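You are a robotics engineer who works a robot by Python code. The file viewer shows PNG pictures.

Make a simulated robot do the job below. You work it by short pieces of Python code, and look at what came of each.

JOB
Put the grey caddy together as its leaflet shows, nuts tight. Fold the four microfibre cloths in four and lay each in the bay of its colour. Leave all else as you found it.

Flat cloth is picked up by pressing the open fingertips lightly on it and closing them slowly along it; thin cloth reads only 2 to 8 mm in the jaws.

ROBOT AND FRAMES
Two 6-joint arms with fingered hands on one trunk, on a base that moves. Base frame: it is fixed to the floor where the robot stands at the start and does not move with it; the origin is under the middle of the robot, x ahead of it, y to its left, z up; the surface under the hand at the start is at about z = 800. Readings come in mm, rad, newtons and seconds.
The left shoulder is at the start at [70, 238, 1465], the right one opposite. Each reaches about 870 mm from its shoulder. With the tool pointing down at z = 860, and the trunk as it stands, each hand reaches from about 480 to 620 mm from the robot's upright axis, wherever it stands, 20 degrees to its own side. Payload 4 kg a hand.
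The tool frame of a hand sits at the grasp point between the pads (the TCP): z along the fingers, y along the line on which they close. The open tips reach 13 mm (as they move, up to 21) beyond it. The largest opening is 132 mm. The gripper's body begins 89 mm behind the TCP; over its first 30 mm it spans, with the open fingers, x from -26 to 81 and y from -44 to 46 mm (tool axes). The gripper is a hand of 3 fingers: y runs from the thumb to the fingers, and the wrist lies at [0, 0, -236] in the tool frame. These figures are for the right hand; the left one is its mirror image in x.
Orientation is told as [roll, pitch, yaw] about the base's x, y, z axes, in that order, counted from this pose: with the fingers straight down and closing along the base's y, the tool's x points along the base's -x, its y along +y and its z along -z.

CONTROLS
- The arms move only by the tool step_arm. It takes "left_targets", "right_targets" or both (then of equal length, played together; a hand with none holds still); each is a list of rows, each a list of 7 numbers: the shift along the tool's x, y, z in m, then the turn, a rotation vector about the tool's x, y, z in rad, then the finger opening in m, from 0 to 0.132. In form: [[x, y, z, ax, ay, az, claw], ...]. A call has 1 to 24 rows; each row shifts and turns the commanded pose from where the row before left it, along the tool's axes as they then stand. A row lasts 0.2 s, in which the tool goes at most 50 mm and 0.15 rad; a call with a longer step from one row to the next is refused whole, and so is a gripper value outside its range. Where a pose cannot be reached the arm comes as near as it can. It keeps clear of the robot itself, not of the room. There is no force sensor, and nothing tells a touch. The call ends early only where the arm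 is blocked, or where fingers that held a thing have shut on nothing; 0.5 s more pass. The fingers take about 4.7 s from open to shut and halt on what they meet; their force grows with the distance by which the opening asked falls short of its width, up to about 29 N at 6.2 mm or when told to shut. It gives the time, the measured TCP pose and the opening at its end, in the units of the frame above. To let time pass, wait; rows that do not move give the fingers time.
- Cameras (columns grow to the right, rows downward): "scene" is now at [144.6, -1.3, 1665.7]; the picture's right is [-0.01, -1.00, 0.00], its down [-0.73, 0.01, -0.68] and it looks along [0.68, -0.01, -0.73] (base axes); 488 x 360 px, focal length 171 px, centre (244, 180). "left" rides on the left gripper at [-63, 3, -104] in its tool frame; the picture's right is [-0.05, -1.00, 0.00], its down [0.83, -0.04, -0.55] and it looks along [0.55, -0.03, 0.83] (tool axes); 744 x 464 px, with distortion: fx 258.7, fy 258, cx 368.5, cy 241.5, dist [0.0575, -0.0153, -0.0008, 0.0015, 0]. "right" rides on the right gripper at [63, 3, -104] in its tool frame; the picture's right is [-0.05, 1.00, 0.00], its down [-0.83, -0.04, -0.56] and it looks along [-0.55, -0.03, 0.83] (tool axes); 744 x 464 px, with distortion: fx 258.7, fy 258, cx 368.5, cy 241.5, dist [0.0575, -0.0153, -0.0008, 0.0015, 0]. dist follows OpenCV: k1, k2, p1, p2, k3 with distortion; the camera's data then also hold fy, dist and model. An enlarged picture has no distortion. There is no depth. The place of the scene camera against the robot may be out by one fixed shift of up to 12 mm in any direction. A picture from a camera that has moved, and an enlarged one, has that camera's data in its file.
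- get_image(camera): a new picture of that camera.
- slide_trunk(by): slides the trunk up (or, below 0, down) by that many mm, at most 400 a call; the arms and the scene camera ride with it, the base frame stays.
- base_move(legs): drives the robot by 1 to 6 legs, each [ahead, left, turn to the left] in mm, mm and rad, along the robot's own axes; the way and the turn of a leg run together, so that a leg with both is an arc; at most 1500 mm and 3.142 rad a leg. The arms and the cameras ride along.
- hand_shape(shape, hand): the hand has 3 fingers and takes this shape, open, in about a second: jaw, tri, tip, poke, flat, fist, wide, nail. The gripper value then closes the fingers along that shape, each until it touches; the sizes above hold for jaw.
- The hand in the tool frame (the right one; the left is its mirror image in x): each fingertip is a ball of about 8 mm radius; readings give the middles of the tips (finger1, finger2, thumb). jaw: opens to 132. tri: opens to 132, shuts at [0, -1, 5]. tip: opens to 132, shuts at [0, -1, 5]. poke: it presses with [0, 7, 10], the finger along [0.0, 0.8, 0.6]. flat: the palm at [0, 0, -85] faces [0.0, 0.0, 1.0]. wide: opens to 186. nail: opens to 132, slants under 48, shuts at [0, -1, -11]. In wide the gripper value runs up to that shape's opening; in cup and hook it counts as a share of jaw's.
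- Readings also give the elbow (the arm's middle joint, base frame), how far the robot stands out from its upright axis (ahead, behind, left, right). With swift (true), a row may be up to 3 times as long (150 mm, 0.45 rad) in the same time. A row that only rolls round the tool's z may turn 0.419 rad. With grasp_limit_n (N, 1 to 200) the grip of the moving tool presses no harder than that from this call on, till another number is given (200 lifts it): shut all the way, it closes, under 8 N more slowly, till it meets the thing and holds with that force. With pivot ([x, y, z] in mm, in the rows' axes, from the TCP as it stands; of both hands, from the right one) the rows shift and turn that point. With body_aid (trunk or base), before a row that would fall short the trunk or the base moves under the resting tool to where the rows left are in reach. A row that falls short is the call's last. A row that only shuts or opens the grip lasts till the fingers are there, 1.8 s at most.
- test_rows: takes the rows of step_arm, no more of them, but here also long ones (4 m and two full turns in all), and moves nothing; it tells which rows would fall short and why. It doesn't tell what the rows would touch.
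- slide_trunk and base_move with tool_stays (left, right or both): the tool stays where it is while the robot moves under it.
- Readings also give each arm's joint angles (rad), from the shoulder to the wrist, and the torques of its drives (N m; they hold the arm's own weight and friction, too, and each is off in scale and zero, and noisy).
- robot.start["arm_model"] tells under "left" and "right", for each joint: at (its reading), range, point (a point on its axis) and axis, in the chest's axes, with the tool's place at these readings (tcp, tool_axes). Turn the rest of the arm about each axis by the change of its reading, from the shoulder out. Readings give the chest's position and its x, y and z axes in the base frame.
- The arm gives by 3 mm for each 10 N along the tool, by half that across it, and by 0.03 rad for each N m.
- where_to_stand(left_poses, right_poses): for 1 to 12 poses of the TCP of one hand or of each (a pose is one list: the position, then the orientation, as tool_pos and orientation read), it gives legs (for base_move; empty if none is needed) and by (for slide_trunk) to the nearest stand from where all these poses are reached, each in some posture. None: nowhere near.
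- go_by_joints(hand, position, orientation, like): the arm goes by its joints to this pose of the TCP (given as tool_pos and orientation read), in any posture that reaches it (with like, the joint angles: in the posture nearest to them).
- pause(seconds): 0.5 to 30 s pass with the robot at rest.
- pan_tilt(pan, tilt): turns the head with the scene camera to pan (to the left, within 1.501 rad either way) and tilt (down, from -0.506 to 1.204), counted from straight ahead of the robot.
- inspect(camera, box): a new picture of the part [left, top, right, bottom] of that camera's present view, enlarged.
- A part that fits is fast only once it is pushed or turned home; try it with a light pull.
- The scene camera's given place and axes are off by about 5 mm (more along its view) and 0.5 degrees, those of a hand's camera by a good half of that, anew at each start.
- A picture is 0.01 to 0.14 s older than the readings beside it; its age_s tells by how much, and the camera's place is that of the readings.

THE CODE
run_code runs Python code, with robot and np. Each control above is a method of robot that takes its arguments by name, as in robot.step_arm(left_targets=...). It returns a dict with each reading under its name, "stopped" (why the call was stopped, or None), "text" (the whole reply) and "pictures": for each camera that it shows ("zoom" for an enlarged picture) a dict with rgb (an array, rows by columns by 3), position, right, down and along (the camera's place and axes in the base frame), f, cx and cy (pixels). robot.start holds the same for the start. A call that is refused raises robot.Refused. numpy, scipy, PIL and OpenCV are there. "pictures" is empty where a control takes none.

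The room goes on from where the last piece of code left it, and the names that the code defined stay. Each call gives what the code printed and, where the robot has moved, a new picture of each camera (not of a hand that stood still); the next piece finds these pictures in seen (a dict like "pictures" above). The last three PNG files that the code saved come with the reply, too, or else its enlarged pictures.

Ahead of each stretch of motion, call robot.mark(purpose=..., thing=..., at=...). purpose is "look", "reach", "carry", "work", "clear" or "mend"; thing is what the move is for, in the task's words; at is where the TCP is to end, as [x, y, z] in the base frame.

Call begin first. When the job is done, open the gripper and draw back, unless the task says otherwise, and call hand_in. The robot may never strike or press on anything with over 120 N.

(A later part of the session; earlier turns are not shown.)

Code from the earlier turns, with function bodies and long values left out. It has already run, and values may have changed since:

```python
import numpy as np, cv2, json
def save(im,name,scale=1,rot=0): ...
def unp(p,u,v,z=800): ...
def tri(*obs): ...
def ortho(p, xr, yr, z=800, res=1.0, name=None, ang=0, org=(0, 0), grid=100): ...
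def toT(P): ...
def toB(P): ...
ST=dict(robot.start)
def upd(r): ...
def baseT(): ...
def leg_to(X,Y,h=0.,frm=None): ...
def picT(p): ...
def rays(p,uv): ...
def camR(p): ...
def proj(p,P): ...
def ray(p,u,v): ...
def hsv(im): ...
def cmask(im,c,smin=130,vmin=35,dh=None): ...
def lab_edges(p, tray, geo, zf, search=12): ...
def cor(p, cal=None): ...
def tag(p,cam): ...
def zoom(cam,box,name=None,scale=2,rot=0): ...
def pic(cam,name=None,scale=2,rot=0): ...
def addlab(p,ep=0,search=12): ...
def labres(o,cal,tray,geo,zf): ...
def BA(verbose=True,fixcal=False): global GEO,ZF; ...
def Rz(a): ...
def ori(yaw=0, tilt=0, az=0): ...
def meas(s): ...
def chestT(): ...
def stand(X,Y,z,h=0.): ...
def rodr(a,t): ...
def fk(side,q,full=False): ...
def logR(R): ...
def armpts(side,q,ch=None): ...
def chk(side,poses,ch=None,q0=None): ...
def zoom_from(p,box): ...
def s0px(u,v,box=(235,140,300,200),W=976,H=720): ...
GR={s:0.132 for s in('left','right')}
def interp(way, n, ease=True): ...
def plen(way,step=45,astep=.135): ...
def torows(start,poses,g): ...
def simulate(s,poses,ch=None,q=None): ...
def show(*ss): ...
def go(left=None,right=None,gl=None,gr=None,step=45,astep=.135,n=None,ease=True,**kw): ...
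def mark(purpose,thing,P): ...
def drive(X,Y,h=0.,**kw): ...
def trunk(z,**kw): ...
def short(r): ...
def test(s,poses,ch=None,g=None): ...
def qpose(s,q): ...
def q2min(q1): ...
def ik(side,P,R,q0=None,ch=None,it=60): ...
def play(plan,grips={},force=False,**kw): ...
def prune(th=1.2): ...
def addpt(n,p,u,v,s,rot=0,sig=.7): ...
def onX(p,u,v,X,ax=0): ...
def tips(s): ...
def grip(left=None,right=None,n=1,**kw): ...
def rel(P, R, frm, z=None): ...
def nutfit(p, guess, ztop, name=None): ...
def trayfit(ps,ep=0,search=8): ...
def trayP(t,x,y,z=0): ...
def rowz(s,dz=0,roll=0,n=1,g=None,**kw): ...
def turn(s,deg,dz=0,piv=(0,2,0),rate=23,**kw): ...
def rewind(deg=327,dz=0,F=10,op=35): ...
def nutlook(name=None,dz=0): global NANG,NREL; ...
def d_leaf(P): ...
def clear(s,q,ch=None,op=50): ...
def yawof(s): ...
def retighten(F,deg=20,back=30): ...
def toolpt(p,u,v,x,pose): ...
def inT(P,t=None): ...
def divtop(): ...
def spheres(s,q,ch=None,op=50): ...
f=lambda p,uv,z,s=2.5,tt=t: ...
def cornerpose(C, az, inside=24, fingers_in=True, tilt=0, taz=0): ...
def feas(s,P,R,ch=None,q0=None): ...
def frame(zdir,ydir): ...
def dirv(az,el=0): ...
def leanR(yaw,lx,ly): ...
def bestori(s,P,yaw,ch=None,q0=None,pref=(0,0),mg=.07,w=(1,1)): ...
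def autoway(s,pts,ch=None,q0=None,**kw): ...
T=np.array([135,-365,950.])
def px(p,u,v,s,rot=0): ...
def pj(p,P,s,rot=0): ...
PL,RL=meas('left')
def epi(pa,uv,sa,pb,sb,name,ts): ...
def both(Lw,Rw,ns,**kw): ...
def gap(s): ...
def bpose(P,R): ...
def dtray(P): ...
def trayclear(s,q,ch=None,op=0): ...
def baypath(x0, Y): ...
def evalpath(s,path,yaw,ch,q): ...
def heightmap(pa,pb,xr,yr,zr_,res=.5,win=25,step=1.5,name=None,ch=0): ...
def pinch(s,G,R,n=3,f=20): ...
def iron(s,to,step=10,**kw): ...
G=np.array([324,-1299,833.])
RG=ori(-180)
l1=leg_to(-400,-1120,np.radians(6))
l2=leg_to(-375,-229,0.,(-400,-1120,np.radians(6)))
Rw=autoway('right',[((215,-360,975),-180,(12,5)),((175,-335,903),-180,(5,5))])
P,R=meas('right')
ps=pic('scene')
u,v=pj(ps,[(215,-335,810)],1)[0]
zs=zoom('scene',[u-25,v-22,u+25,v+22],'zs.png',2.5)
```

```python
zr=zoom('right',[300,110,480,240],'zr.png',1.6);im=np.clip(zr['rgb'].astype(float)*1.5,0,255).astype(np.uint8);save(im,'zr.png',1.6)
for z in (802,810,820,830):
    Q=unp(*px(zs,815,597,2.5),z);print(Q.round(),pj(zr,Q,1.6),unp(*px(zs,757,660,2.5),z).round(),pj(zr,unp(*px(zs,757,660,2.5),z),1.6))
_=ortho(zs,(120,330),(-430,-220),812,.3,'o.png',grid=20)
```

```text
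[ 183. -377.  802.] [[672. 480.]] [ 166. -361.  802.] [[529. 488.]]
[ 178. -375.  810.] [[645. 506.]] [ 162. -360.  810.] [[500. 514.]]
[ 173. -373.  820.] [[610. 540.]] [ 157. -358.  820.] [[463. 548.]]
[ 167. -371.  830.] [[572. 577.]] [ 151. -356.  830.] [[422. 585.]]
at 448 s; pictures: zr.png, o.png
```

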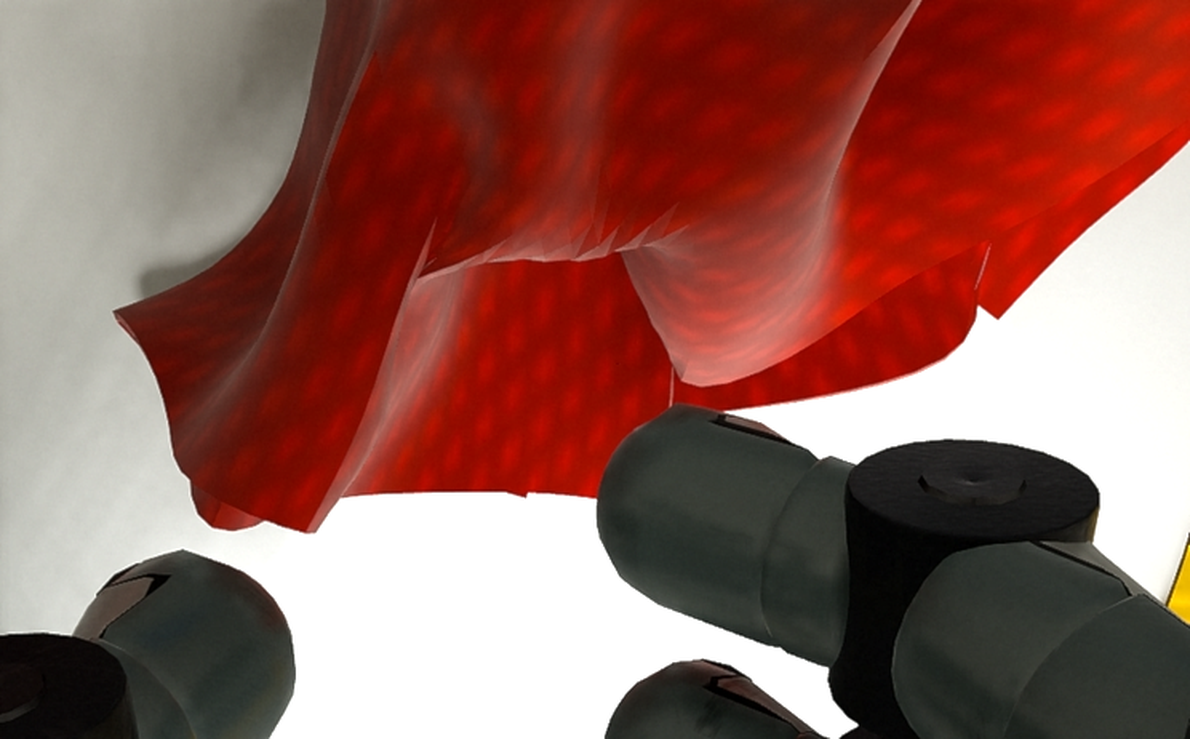

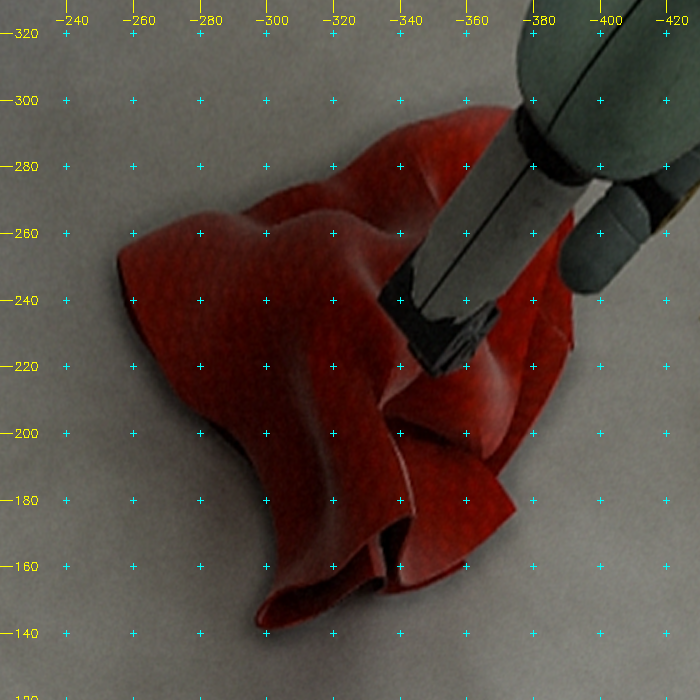

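```python
G=np.array([181,-363,814.]);RG=ori(-5)
print(feas('right',G,RG,None,ST['right_joint angles'])[0])
mark('reach','red cloth',G)
r=go(right=[((178,-366,885),ori(-40)),(G+[0,-5,30],RG)],gr=22,astep=.15)
pr=pic('right');_=ortho(pr,(120,260),(-430,-290),804,.2,'o.png',grid=20);print(tips('right').round())
```

```text
0.01912091443955191
[[ 170. -348.  840.]
 [ 195. -351.  839.]
 [ 179. -388.  840.]]
at 452 s; pictures: scene, right, o.png
```

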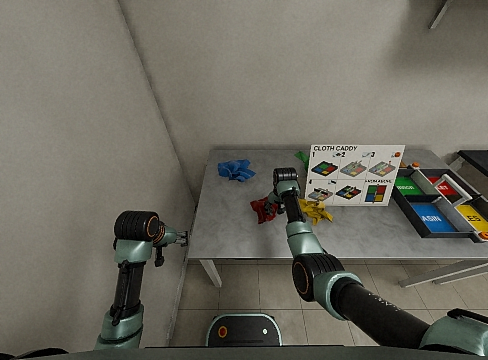

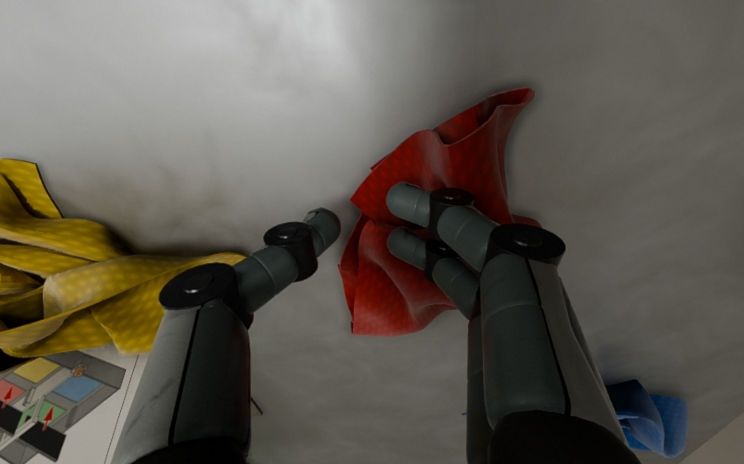

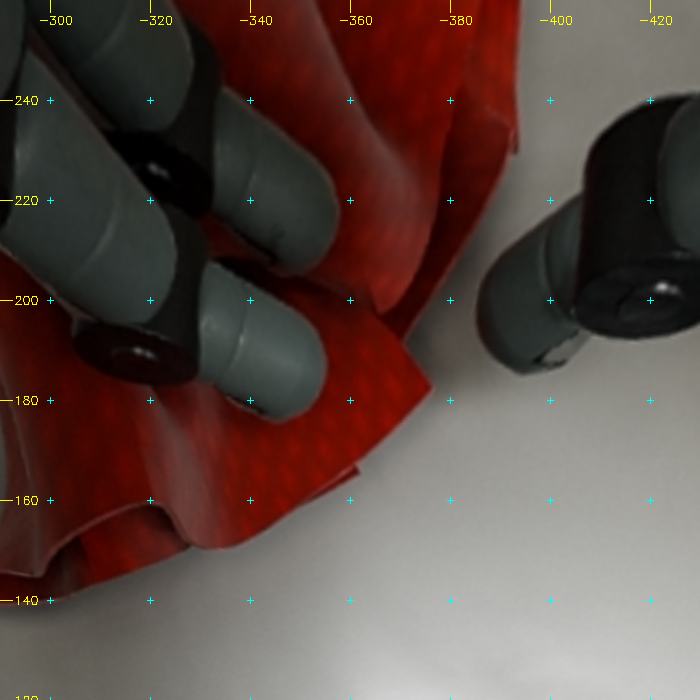

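```python
G=np.array([182,-359,814.]);RG=leanR(-3,0,1.5)
print(feas('right',G,RG,None,ST['right_joint angles'])[0])
GR['right']=.025
pinch('right',G,RG,n=3)
zr=zoom('right',[260,130,480,320],'zr.png',1.6)
```

```text
0.024373543679655246
right pressed to 816.8 gap [11.9 11.5 -0.2]
at 455 s; pictures: scene, right, zr.png
```

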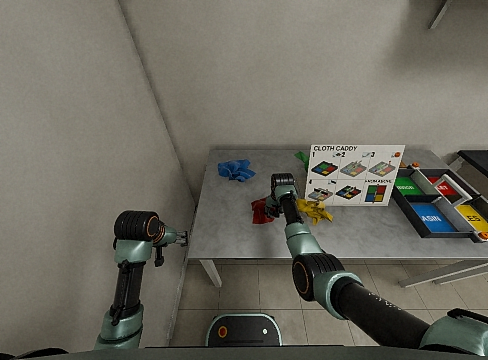

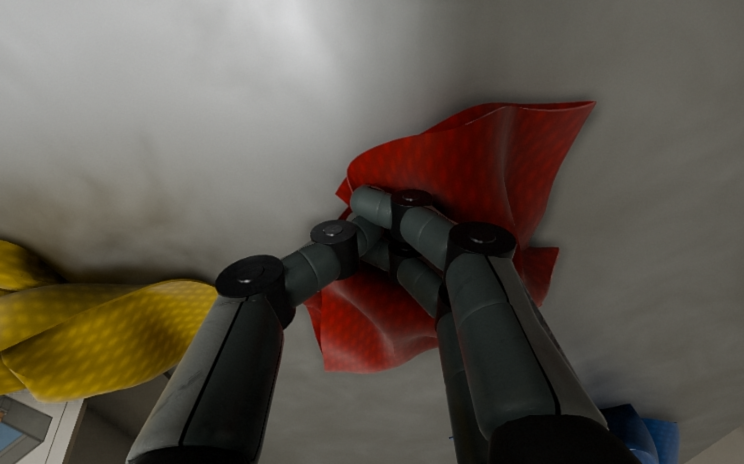

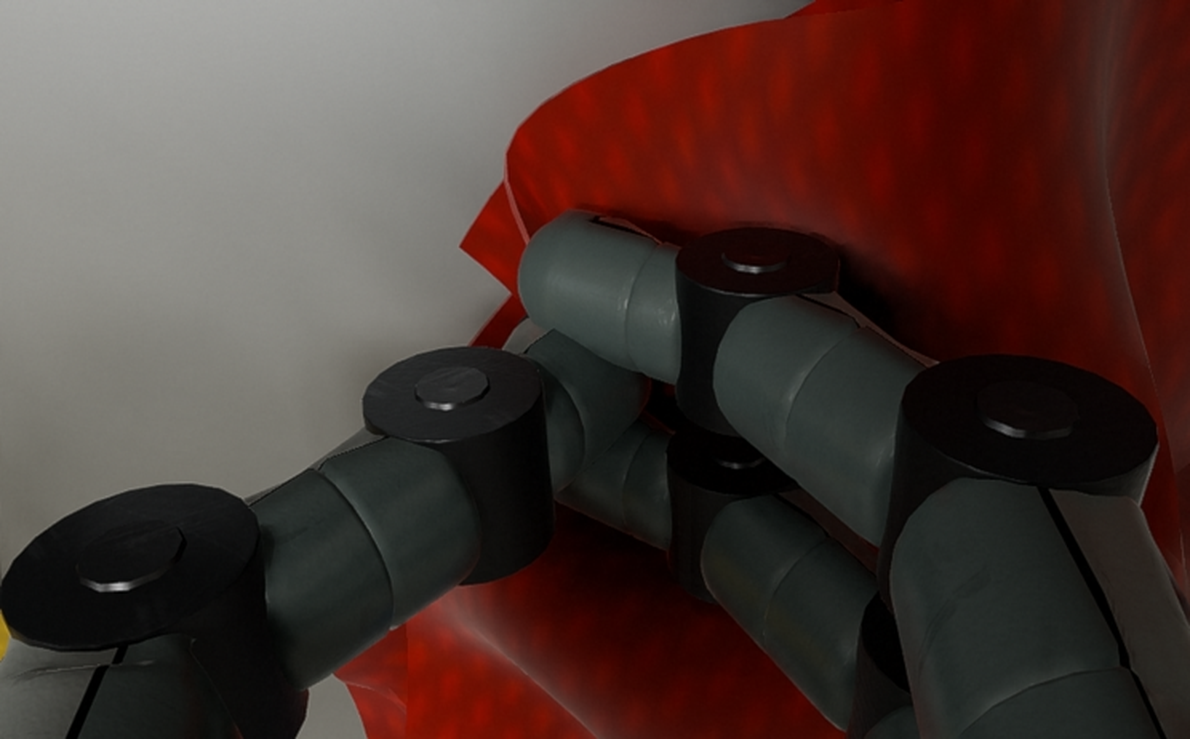

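```python
mark('mend','red cloth',(182,-372,850))
r=go(right=[((182,-362,832),RG),((182,-376,850),ori(-3))],gr=[0,14,26,26],n=4)
pr=pic('right');_=ortho(pr,(120,260),(-440,-300),804,.2,'o.png',grid=20);print(tips('right').round())
zs=zoom('scene',[255,195,290,228],'zs.png',2.5)
```

```text
[[ 170. -356.  843.]
 [ 193. -356.  843.]
 [ 180. -399.  844.]]
at 457 s; pictures: scene, right, o.png, zs.png
```

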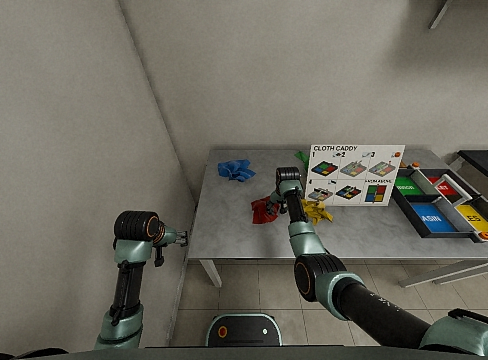

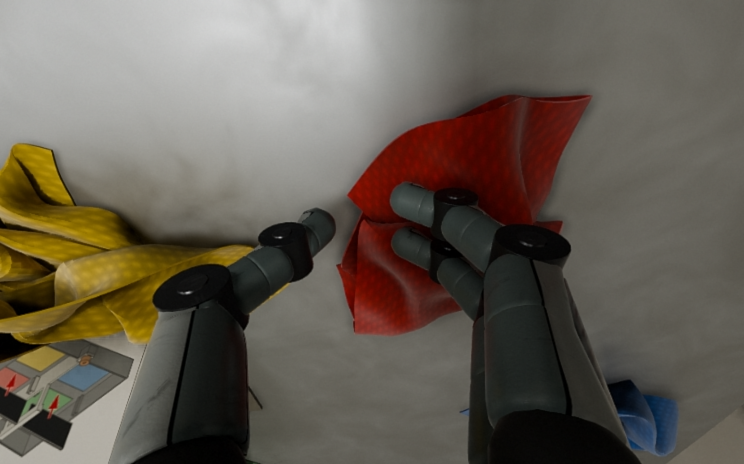

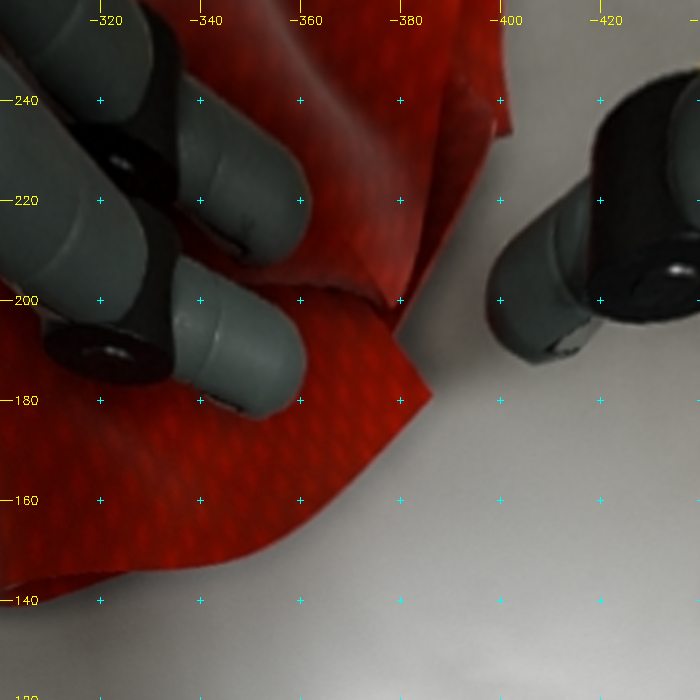

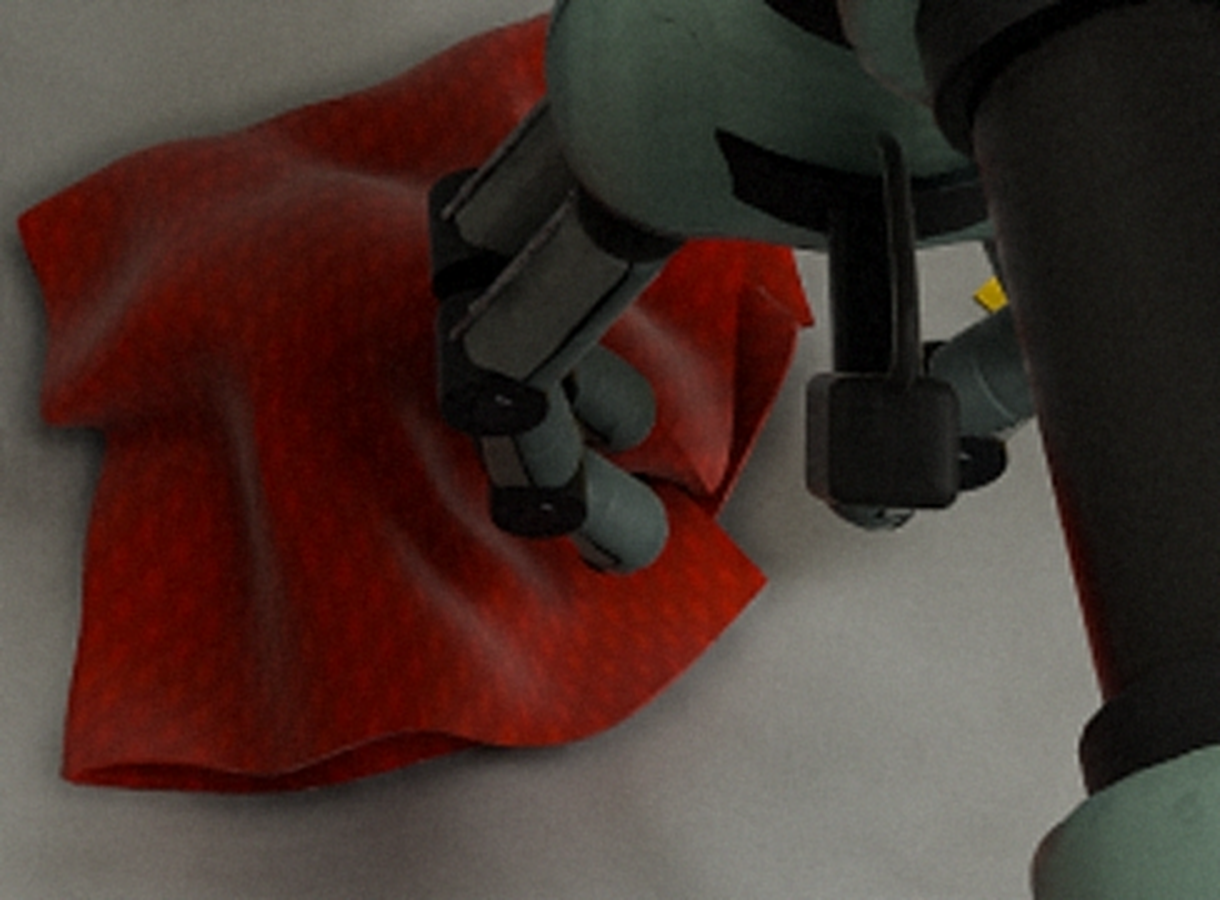

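```python
G=np.array([179,-355,813.5]);RG=leanR(0,0,4.5)
mark('mend','red cloth',G)
go(right=[(G+[0,0,22],RG)],gr=29,n=2)
pinch('right',G,RG,n=2)
print(tips('right').round(1))
zr=zoom('right',[260,130,480,320],'zr.png',1.6)
```

```text
right pressed to 817.3 gap [15.7 13.6  6.2]
[[ 167.5 -344.1  813.9]
 [ 192.6 -350.9  811.7]
 [ 179.7 -353.9  814.8]]
at 461 s; pictures: scene, right, zr.png
```

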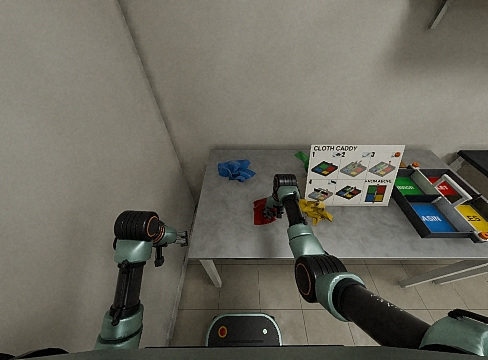

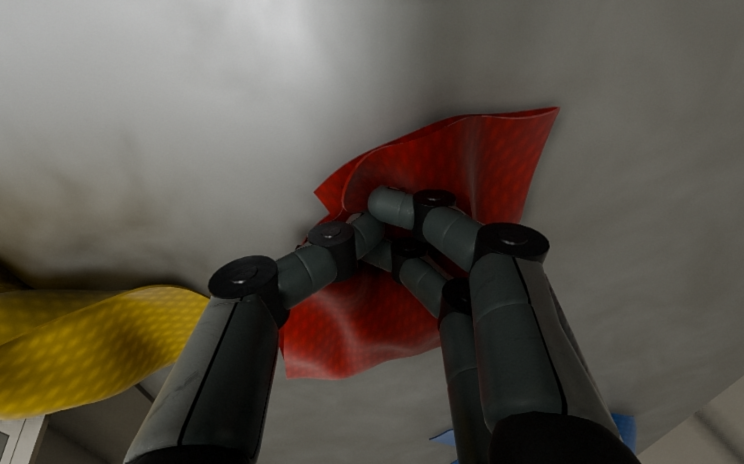

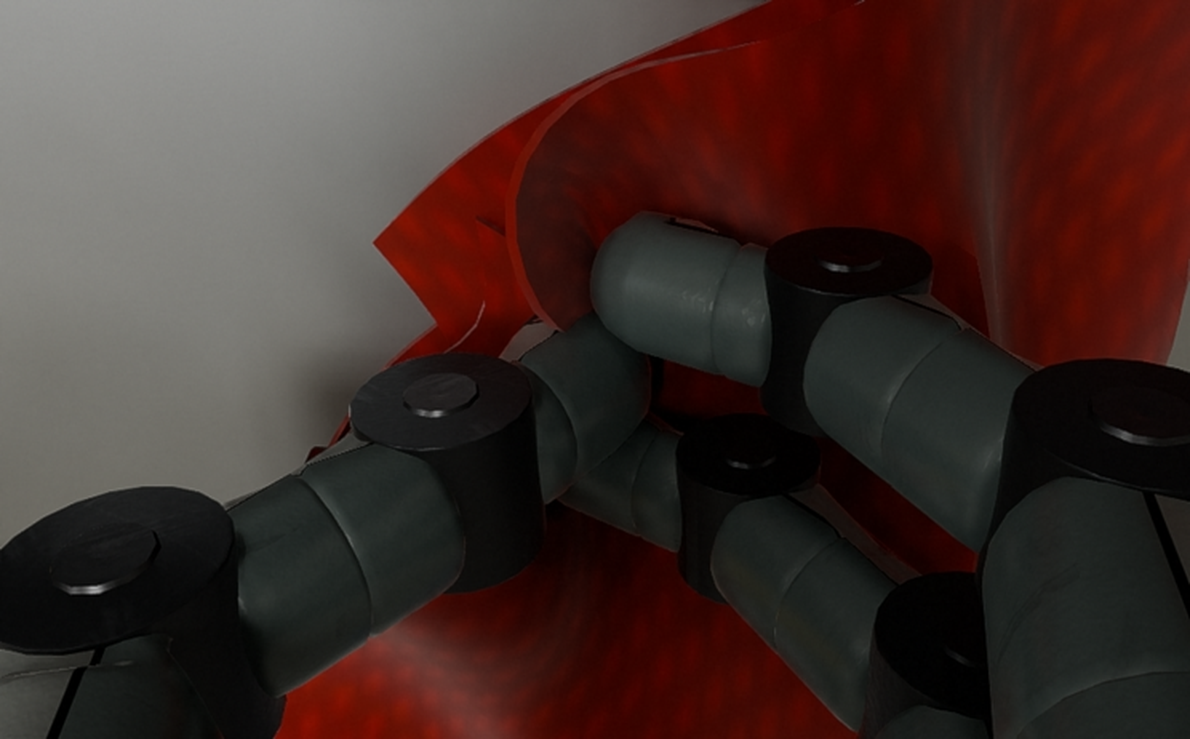

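```python
r=go(right=[((180,-352,835),RG),((183,-340,862),leanR(0,0,8))],n=4)
print(gap('right'),ST['right_fingertips'])
zr=zoom('right',[220,90,540,340],'zr.png',1.6);zs=zoom('scene',[248,192,292,230],'zs.png',2.5)
```

```text
[11.6 13.6 -0.9] [[11.5, 6.2, 1.8], [-12.1, 0.9, 4.2], [0.2, 4.5, -0.3]]
at 463 s; pictures: scene, right, zr.png, zs.png
```

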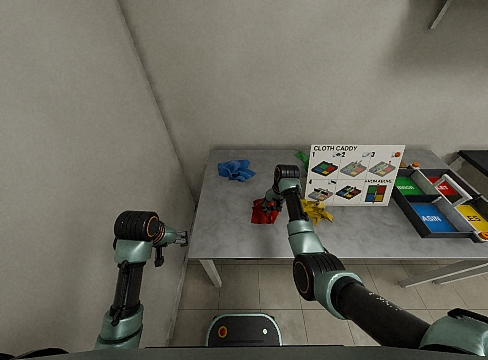

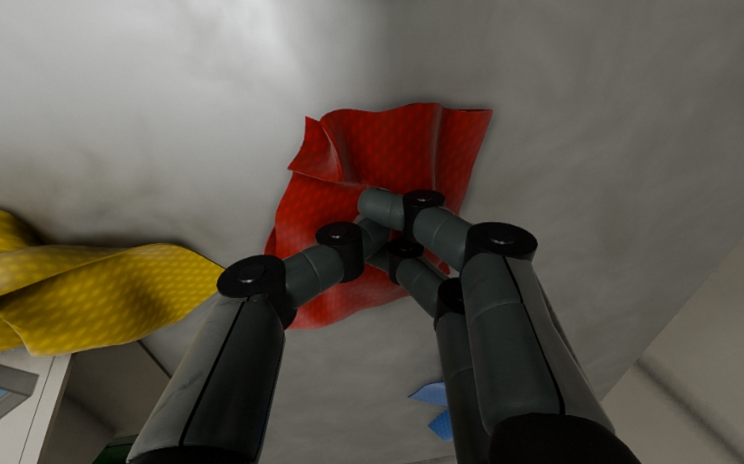

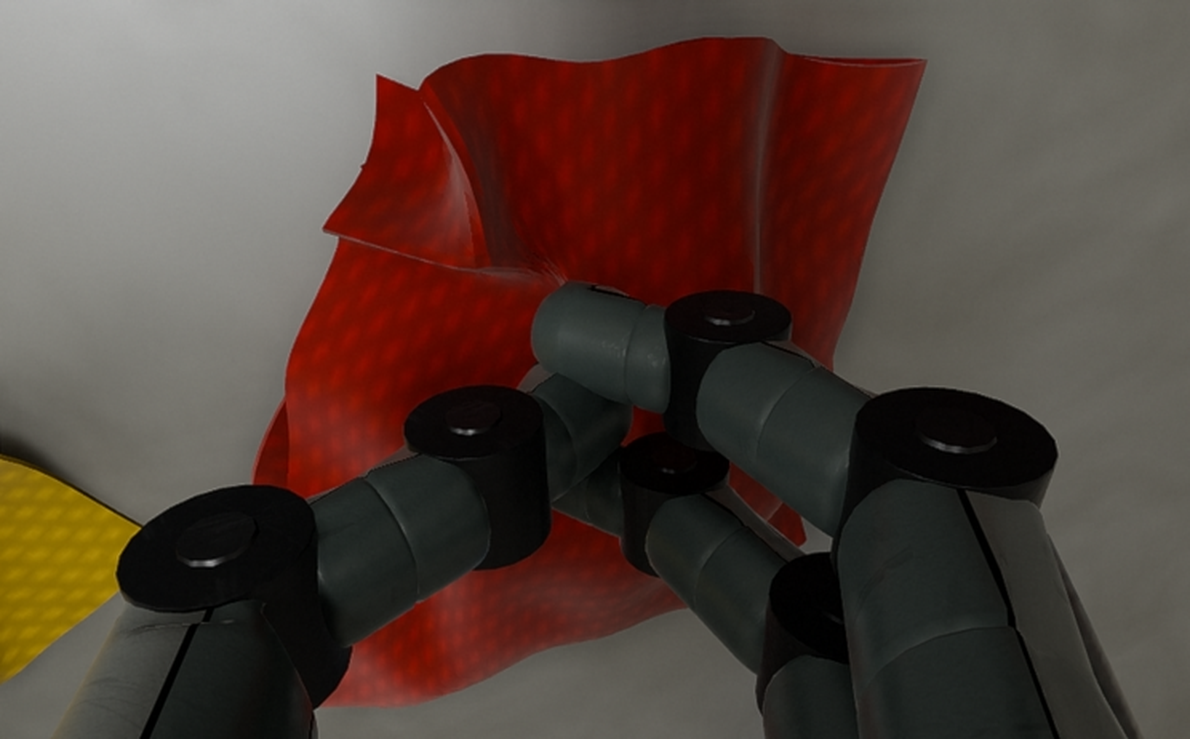

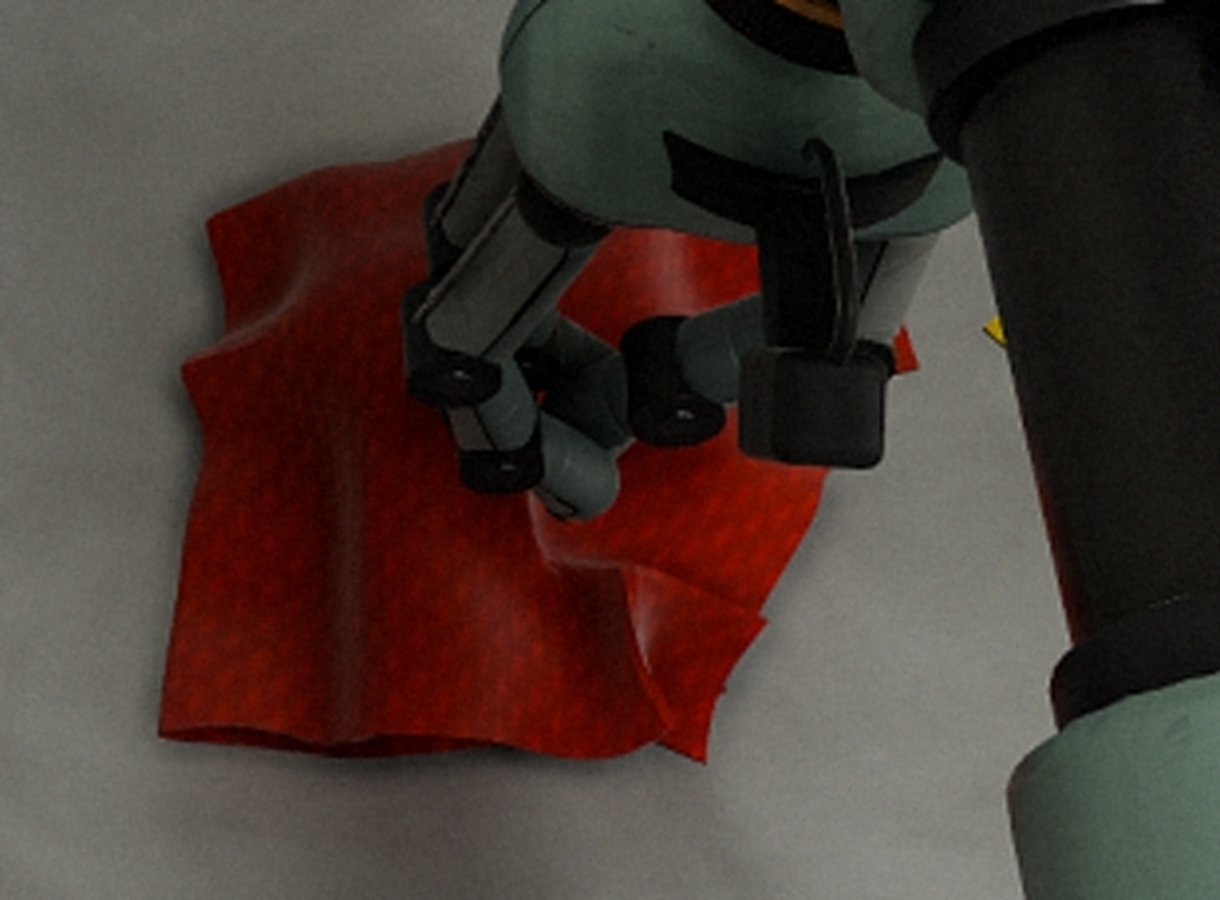

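```python
for n,a,b in [('D',(323,230),(768,620)),('B',(377,74),(705,765)),('ridge near',(422,92),(668,735)),('ridge far',(482,262),(630,578)),('tube end',(926,60),(160,735))]:
    print(n,tri(px(zr,*a,1.6),px(zs,*b,2.5)))
b=baseT()
for dy,h in ((0,-25),(0,-30),(-40,-22),(-60,-18)):
    ch=stand(b[0]+3,b[1]+dy,1342,np.radians(h));print(dy,h,[round(feas('left',(160,-352,815),ori(y),ch)[0],2) for y in (-180,0)])
```

```text
D (array([ 165.1, -375.7,  814.9]), [0.2, 0.2])
B (array([ 141.6, -362.4,  800.1]), [0.3, 0.3])
ridge near (array([ 144.1, -354.4,  807.8]), [0.4, 0.4])
ridge far (array([ 171. , -347.7,  822.1]), [0.9, 0.9])
tube end (array([ 146.4, -255.7,  803.6]), [0.4, 0.4])
0 -25 [-0.42, -0.42]
0 -30 [-0.0, -0.0]
-40 -22 [-0.43, -0.43]
-60 -18 [-0.68, -0.68]
at 463 s; pictures: none, as the robot has not moved
```

```python
G=np.array([160,-351,816.]);RG=ori(-170)
for h in (-33,-36,-39):
    ch=stand(b[0]+3,b[1],1342,np.radians(h));print(h,round(feas('left',G,RG,ch)[0],2))
mark('mend','red cloth',G)
Rw=autoway('right',[((165,-400,935),-20,(5,5))])
go(right=Rw,gr=42,n=4)
drive(b[0],b[1],np.radians(-36))
Lw=autoway('left',[((140,-320,900),-175,(0,0)),(G+[0,0,38],-170)],mg=.02)
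go(left=Lw,gl=40)
show()
pl=pic('left');_=ortho(pl,(100,240),(-430,-290),810,.2,'o.png',grid=20);print(tips('left').round())
```

```text
-33 0.04
-36 0.09
-39 0.16
r [ 165 -400  935] -20 (np.float64(5.0), np.float64(5.0)); 
base [-374.271, -226.123, -0.627]
l [ 140 -320  900] -175 (np.float64(0.0), np.float64(0.0)); l [ 160. -351.  854.] -170 (np.float64(0.0), np.float64(0.0)); 
left [ 160.4 -351.   853.9] rpy [  -0.1   -0.1 -170. ] grip 39.3 q [0.3, -0.06, 1.51, -0.06, -1.81, -0.76]
right [ -44.3 -687.6  934.2] rpy [  6.4  -3.1 -56.2] grip 41.8 q [0.39, -0.12, 1.63, -0.02, -1.93, -1.19]
[[ 153. -381.  849.]
 [ 176. -376.  849.]
 [ 156. -322.  850.]]
at 468 s; pictures: scene, right, left, o.png
```

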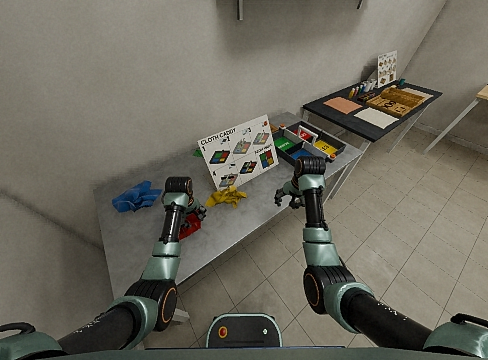

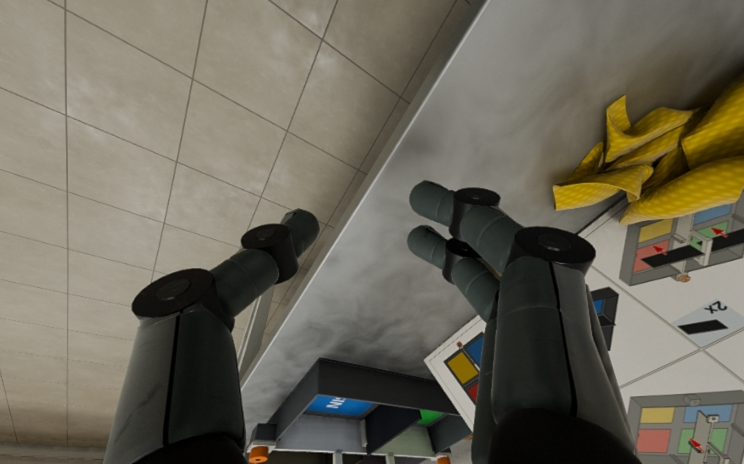

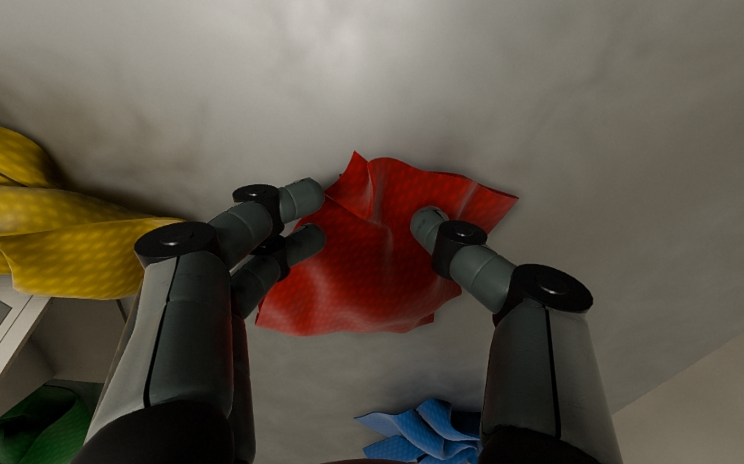

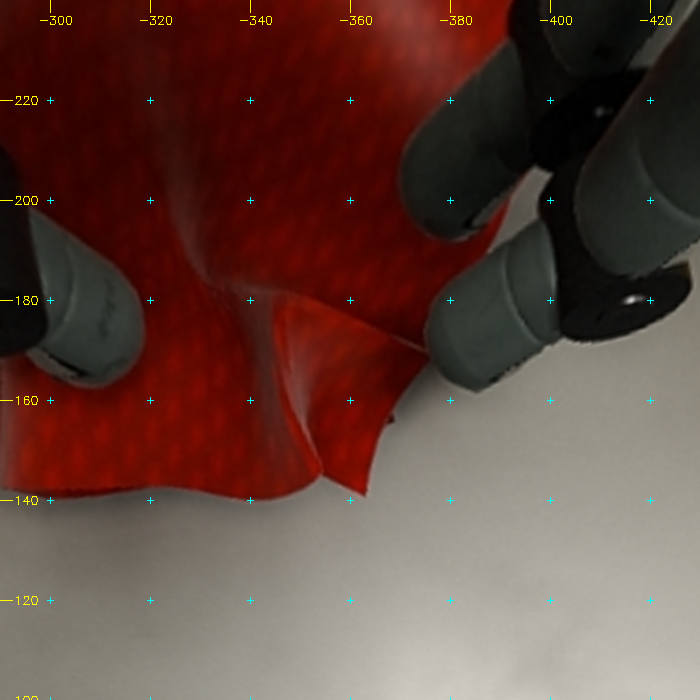

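```python
zl=zoom('left',[305,140,425,240],'zl.png',1.6);im=np.clip(zl['rgb'].astype(float)*1.6,0,255).astype(np.uint8);save(im,'zl.png',1.6)
ps=pic('scene');u,v=pj(ps,[(160,-355,810)],1)[0]
zs=zoom('scene',[u-12,v-10,u+12,v+10],'zs.png',2.5);im=np.clip(zs['rgb'].astype(float)*1.8,0,255).astype(np.uint8);save(im,'zs.png',2.5)
```

```text
at 468 s; pictures: zl.png, zs.png
```

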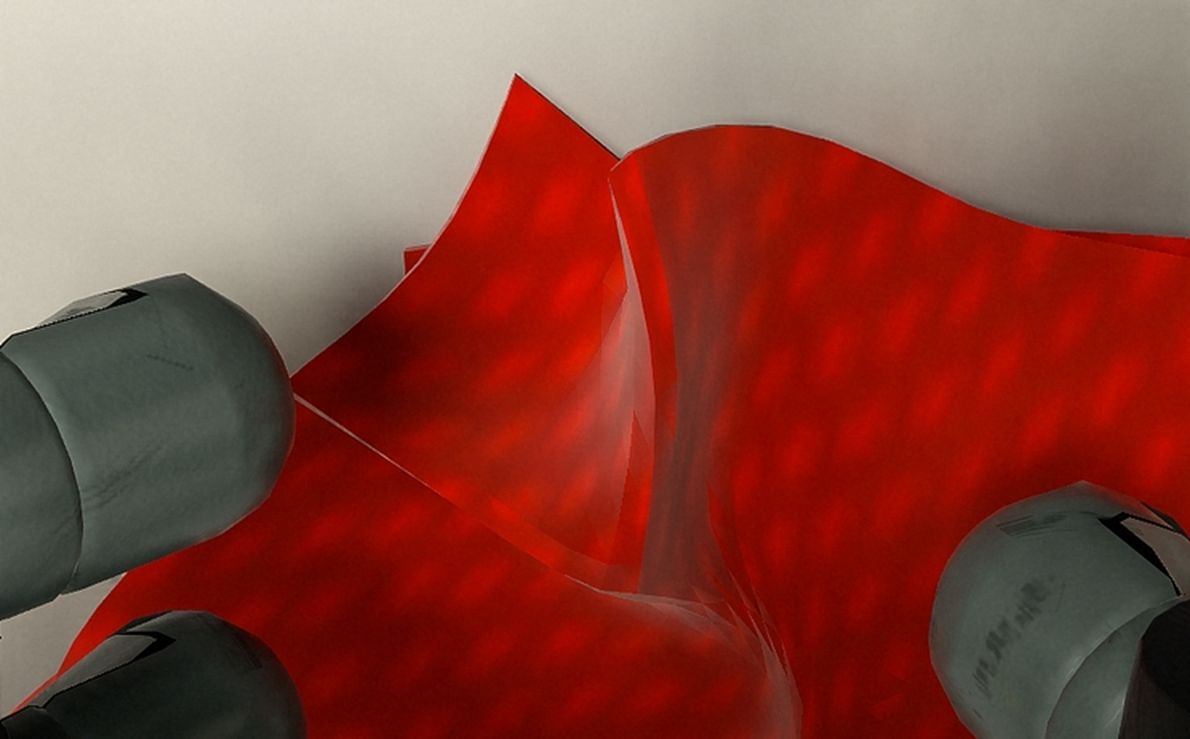

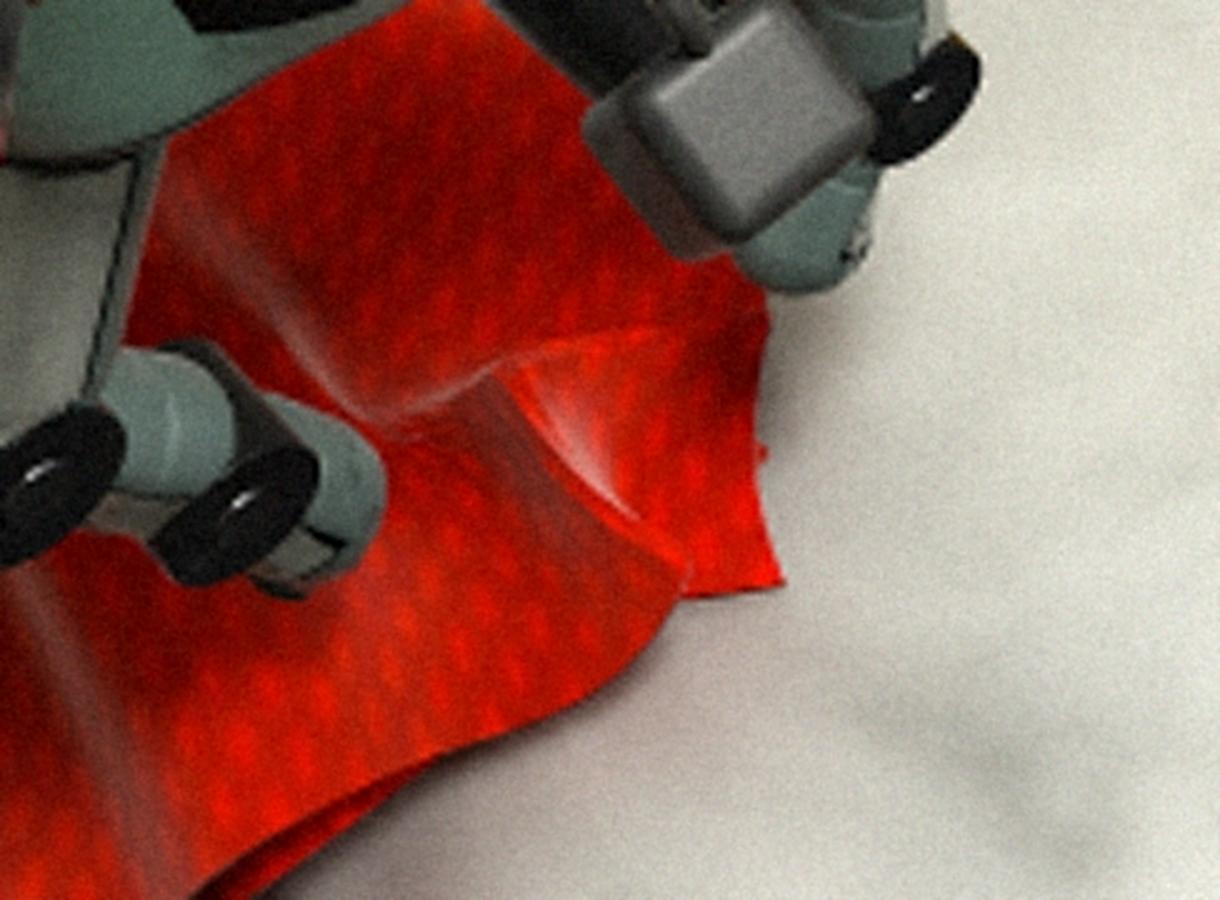

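```python
G=np.array([165,-349,817.]);RG=ori(-172)
mark('mend','red cloth',G)
go(left=[(G+[0,0,24],RG)],gl=27,n=2)
pinch('left',G,RG,n=2);print(ST['left_fingertips'])
zl=zoom('left',[260,130,480,320],'zl.png',1.6)
```

```text
left pressed to 818.6 gap [19.2 18.3 14.4]
[[-11.9, 8.0, 5.7], [12.3, 7.3, 6.2], [0.5, -6.7, 5.4]]
at 472 s; pictures: scene, left, zl.png
```

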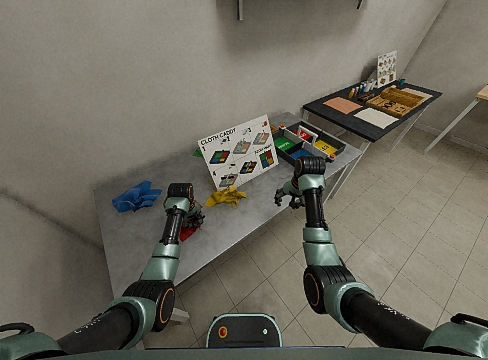

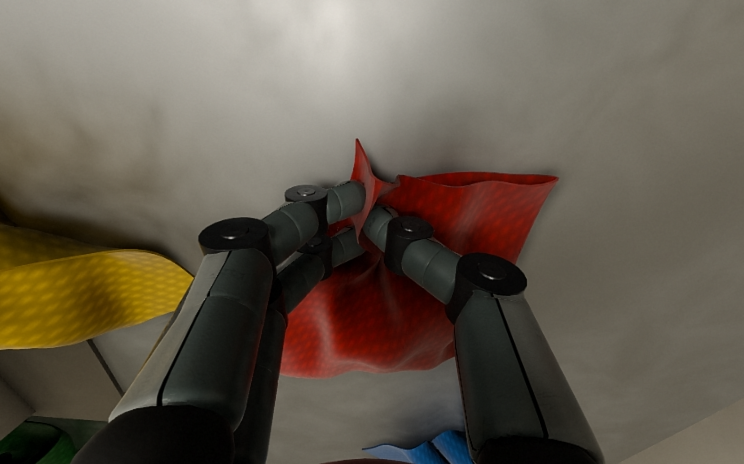

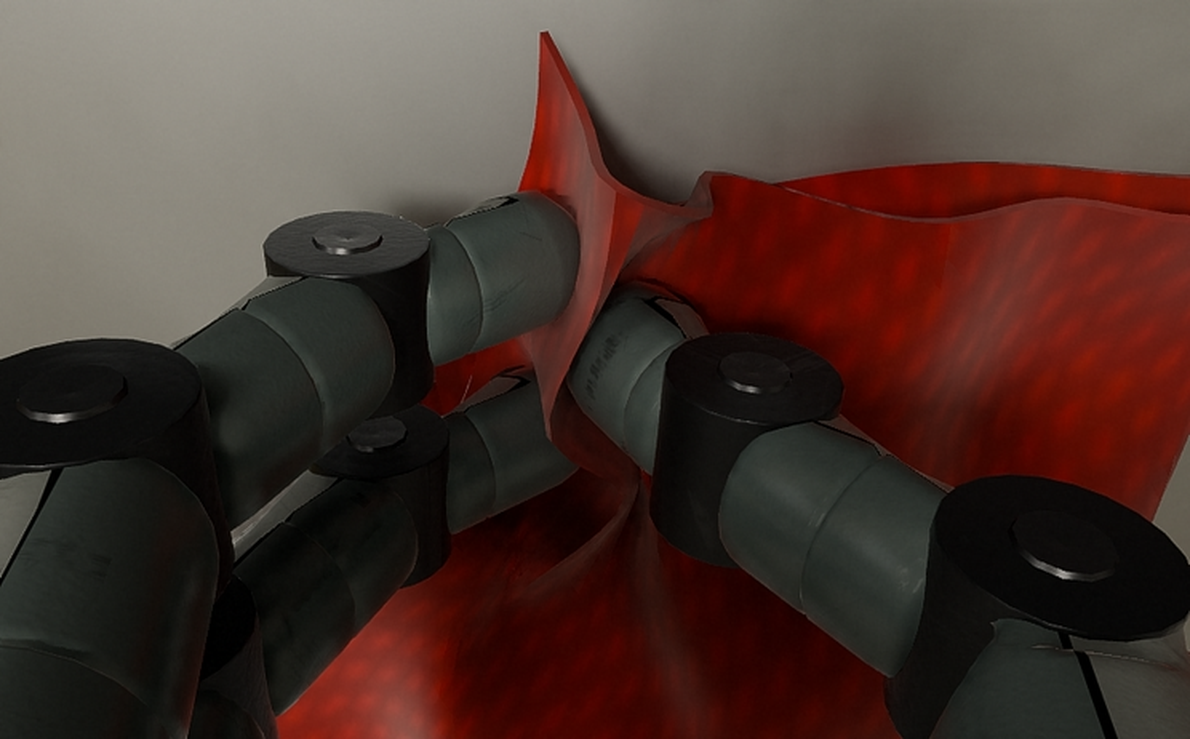

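```python
mark('mend','red cloth',(175,-215,895))
Lw=[((166,-343,845),RG),((170,-300,890),RG),((175,-225,895),RG)]
r=go(left=Lw,n=8);print(gap('left'))
ps=pic('scene');u,v=pj(ps,[(190,-310,810)],1)[0]
zs=zoom('scene',[u-35,v-28,u+35,v+28],'zs.png',2.5);im=np.clip(zs['rgb'].astype(float)*1.5,0,255).astype(np.uint8);save(im,'zs.png',2.5)
```

```text
[18.6 18.3 13.8]
at 474 s; pictures: scene, left, zs.png
```

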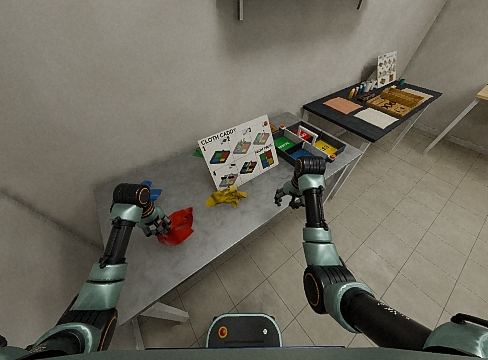

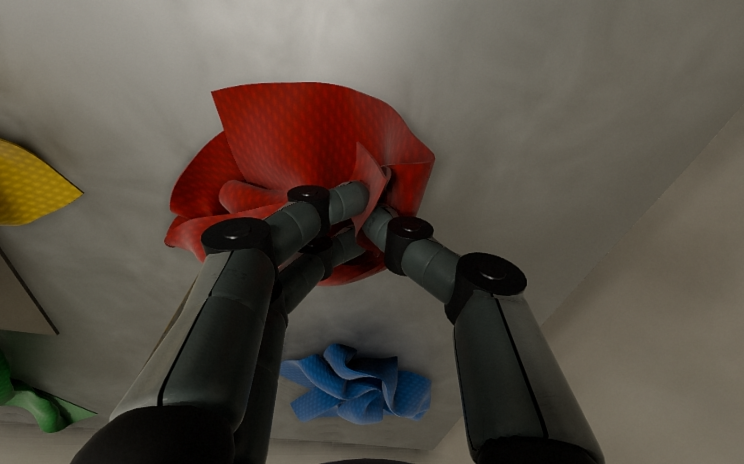

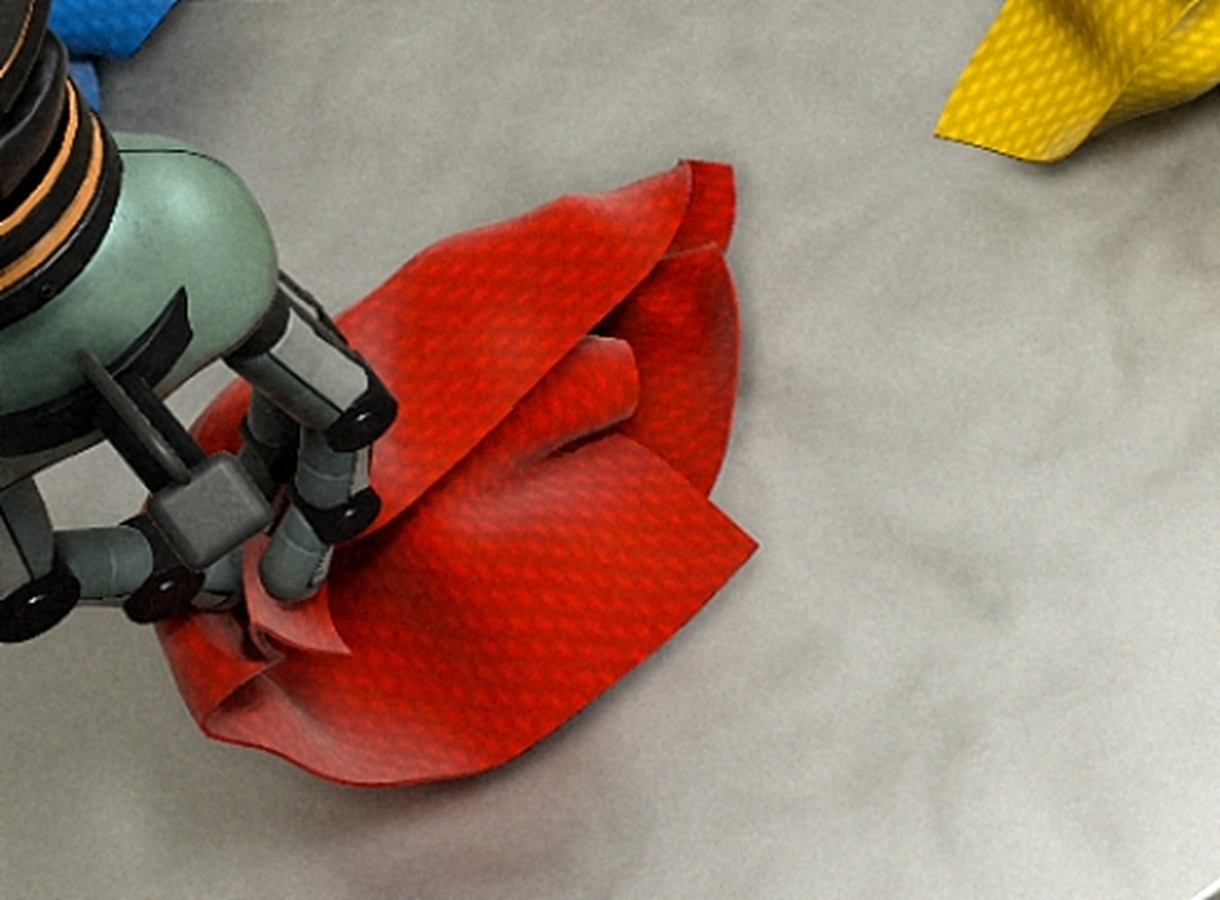

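```python
Bc=unp(*px(zs,758,546,2.5),803);e1=unp(*px(zs,600,695,2.5),803);e2=unp(*px(zs,650,450,2.5),806);print(Bc.round(),e1.round(),e2.round())
az1=np.degrees(np.arctan2(*(e1-Bc)[[1,0]]));az2=np.degrees(np.arctan2(*(e2-Bc)[[1,0]]));print(az1,az2)
azB=(az1+az2)/2+8
T,RG=cornerpose(Bc,azB,37);G=T+[0,0,814.];print(G,yawof(RG))
b=baseT();PL,RL=meas('left')
for h in (0,5,10):
    ch=stand(b[0]+3,b[1],1342,np.radians(h));print(h,round(feas('right',G,RG,ch)[0],2),round(feas('left',PL,RL,ch)[0],2),round(feas('left',PL+[0,70,0],leanR(-172,0,-25),ch)[0],2))
```

```text
[ 147. -330.  803.] [ 133. -277.  803.] [ 190. -318.  806.]
104.72487792629381 15.847065329790704
Traceback (most recent call last):
  File "code202", line 4, in <module>
    T,RG=cornerpose(Bc,azB,37);G=T+[0,0,814.];print(G,yawof(RG))
                                                      ~~~~~^^^^
  File "code70", line 2, in yawof
    def yawof(s): return Rot.from_matrix(meas(s)[1]@RD).as_euler('xyz',degrees=True)[2]
                                         ~~~~^^^
  File "code14", line 14, in meas
    return toT(ST[s+'_tool_pos']),RT.T@Rot.from_euler('xyz',ST[s+'_orientation']).as_matrix()@RD
                  ~^~~~~~~~~~~~
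numpy._core._exceptions._UFuncNoLoopError: ufunc 'add' did not contain a loop with signature matching types (dtype('float64'), dtype('<U9')) -> None
at 474 s; pictures: none, as the robot has not moved
```

```python
print(G,azB-90)
b=baseT();PL,RL=meas('left')
for h in (0,5,10,14):
    ch=stand(b[0]+3,b[1],1342,np.radians(h));print(h,round(feas('right',G,RG,ch)[0],2),[round(feas('left',PL+[-10,y,10],leanR(-172,0,-l),ch)[0],2) for y,l in ((30,35),(50,35),(50,45),(70,40))])
```

```text
[ 160.2 -295.9  814. ] -21.71402837195774
0 -1.03 [0.02, 0.07, 0.15, 0.16]
5 -0.48 [-0.25, -0.01, 0.06, 0.07]
10 -0.01 [-0.79, -0.47, -0.01, -0.0]
14 0.06 [-1.2, -0.88, -0.25, -0.25]
at 474 s; pictures: none, as the robot has not moved
```

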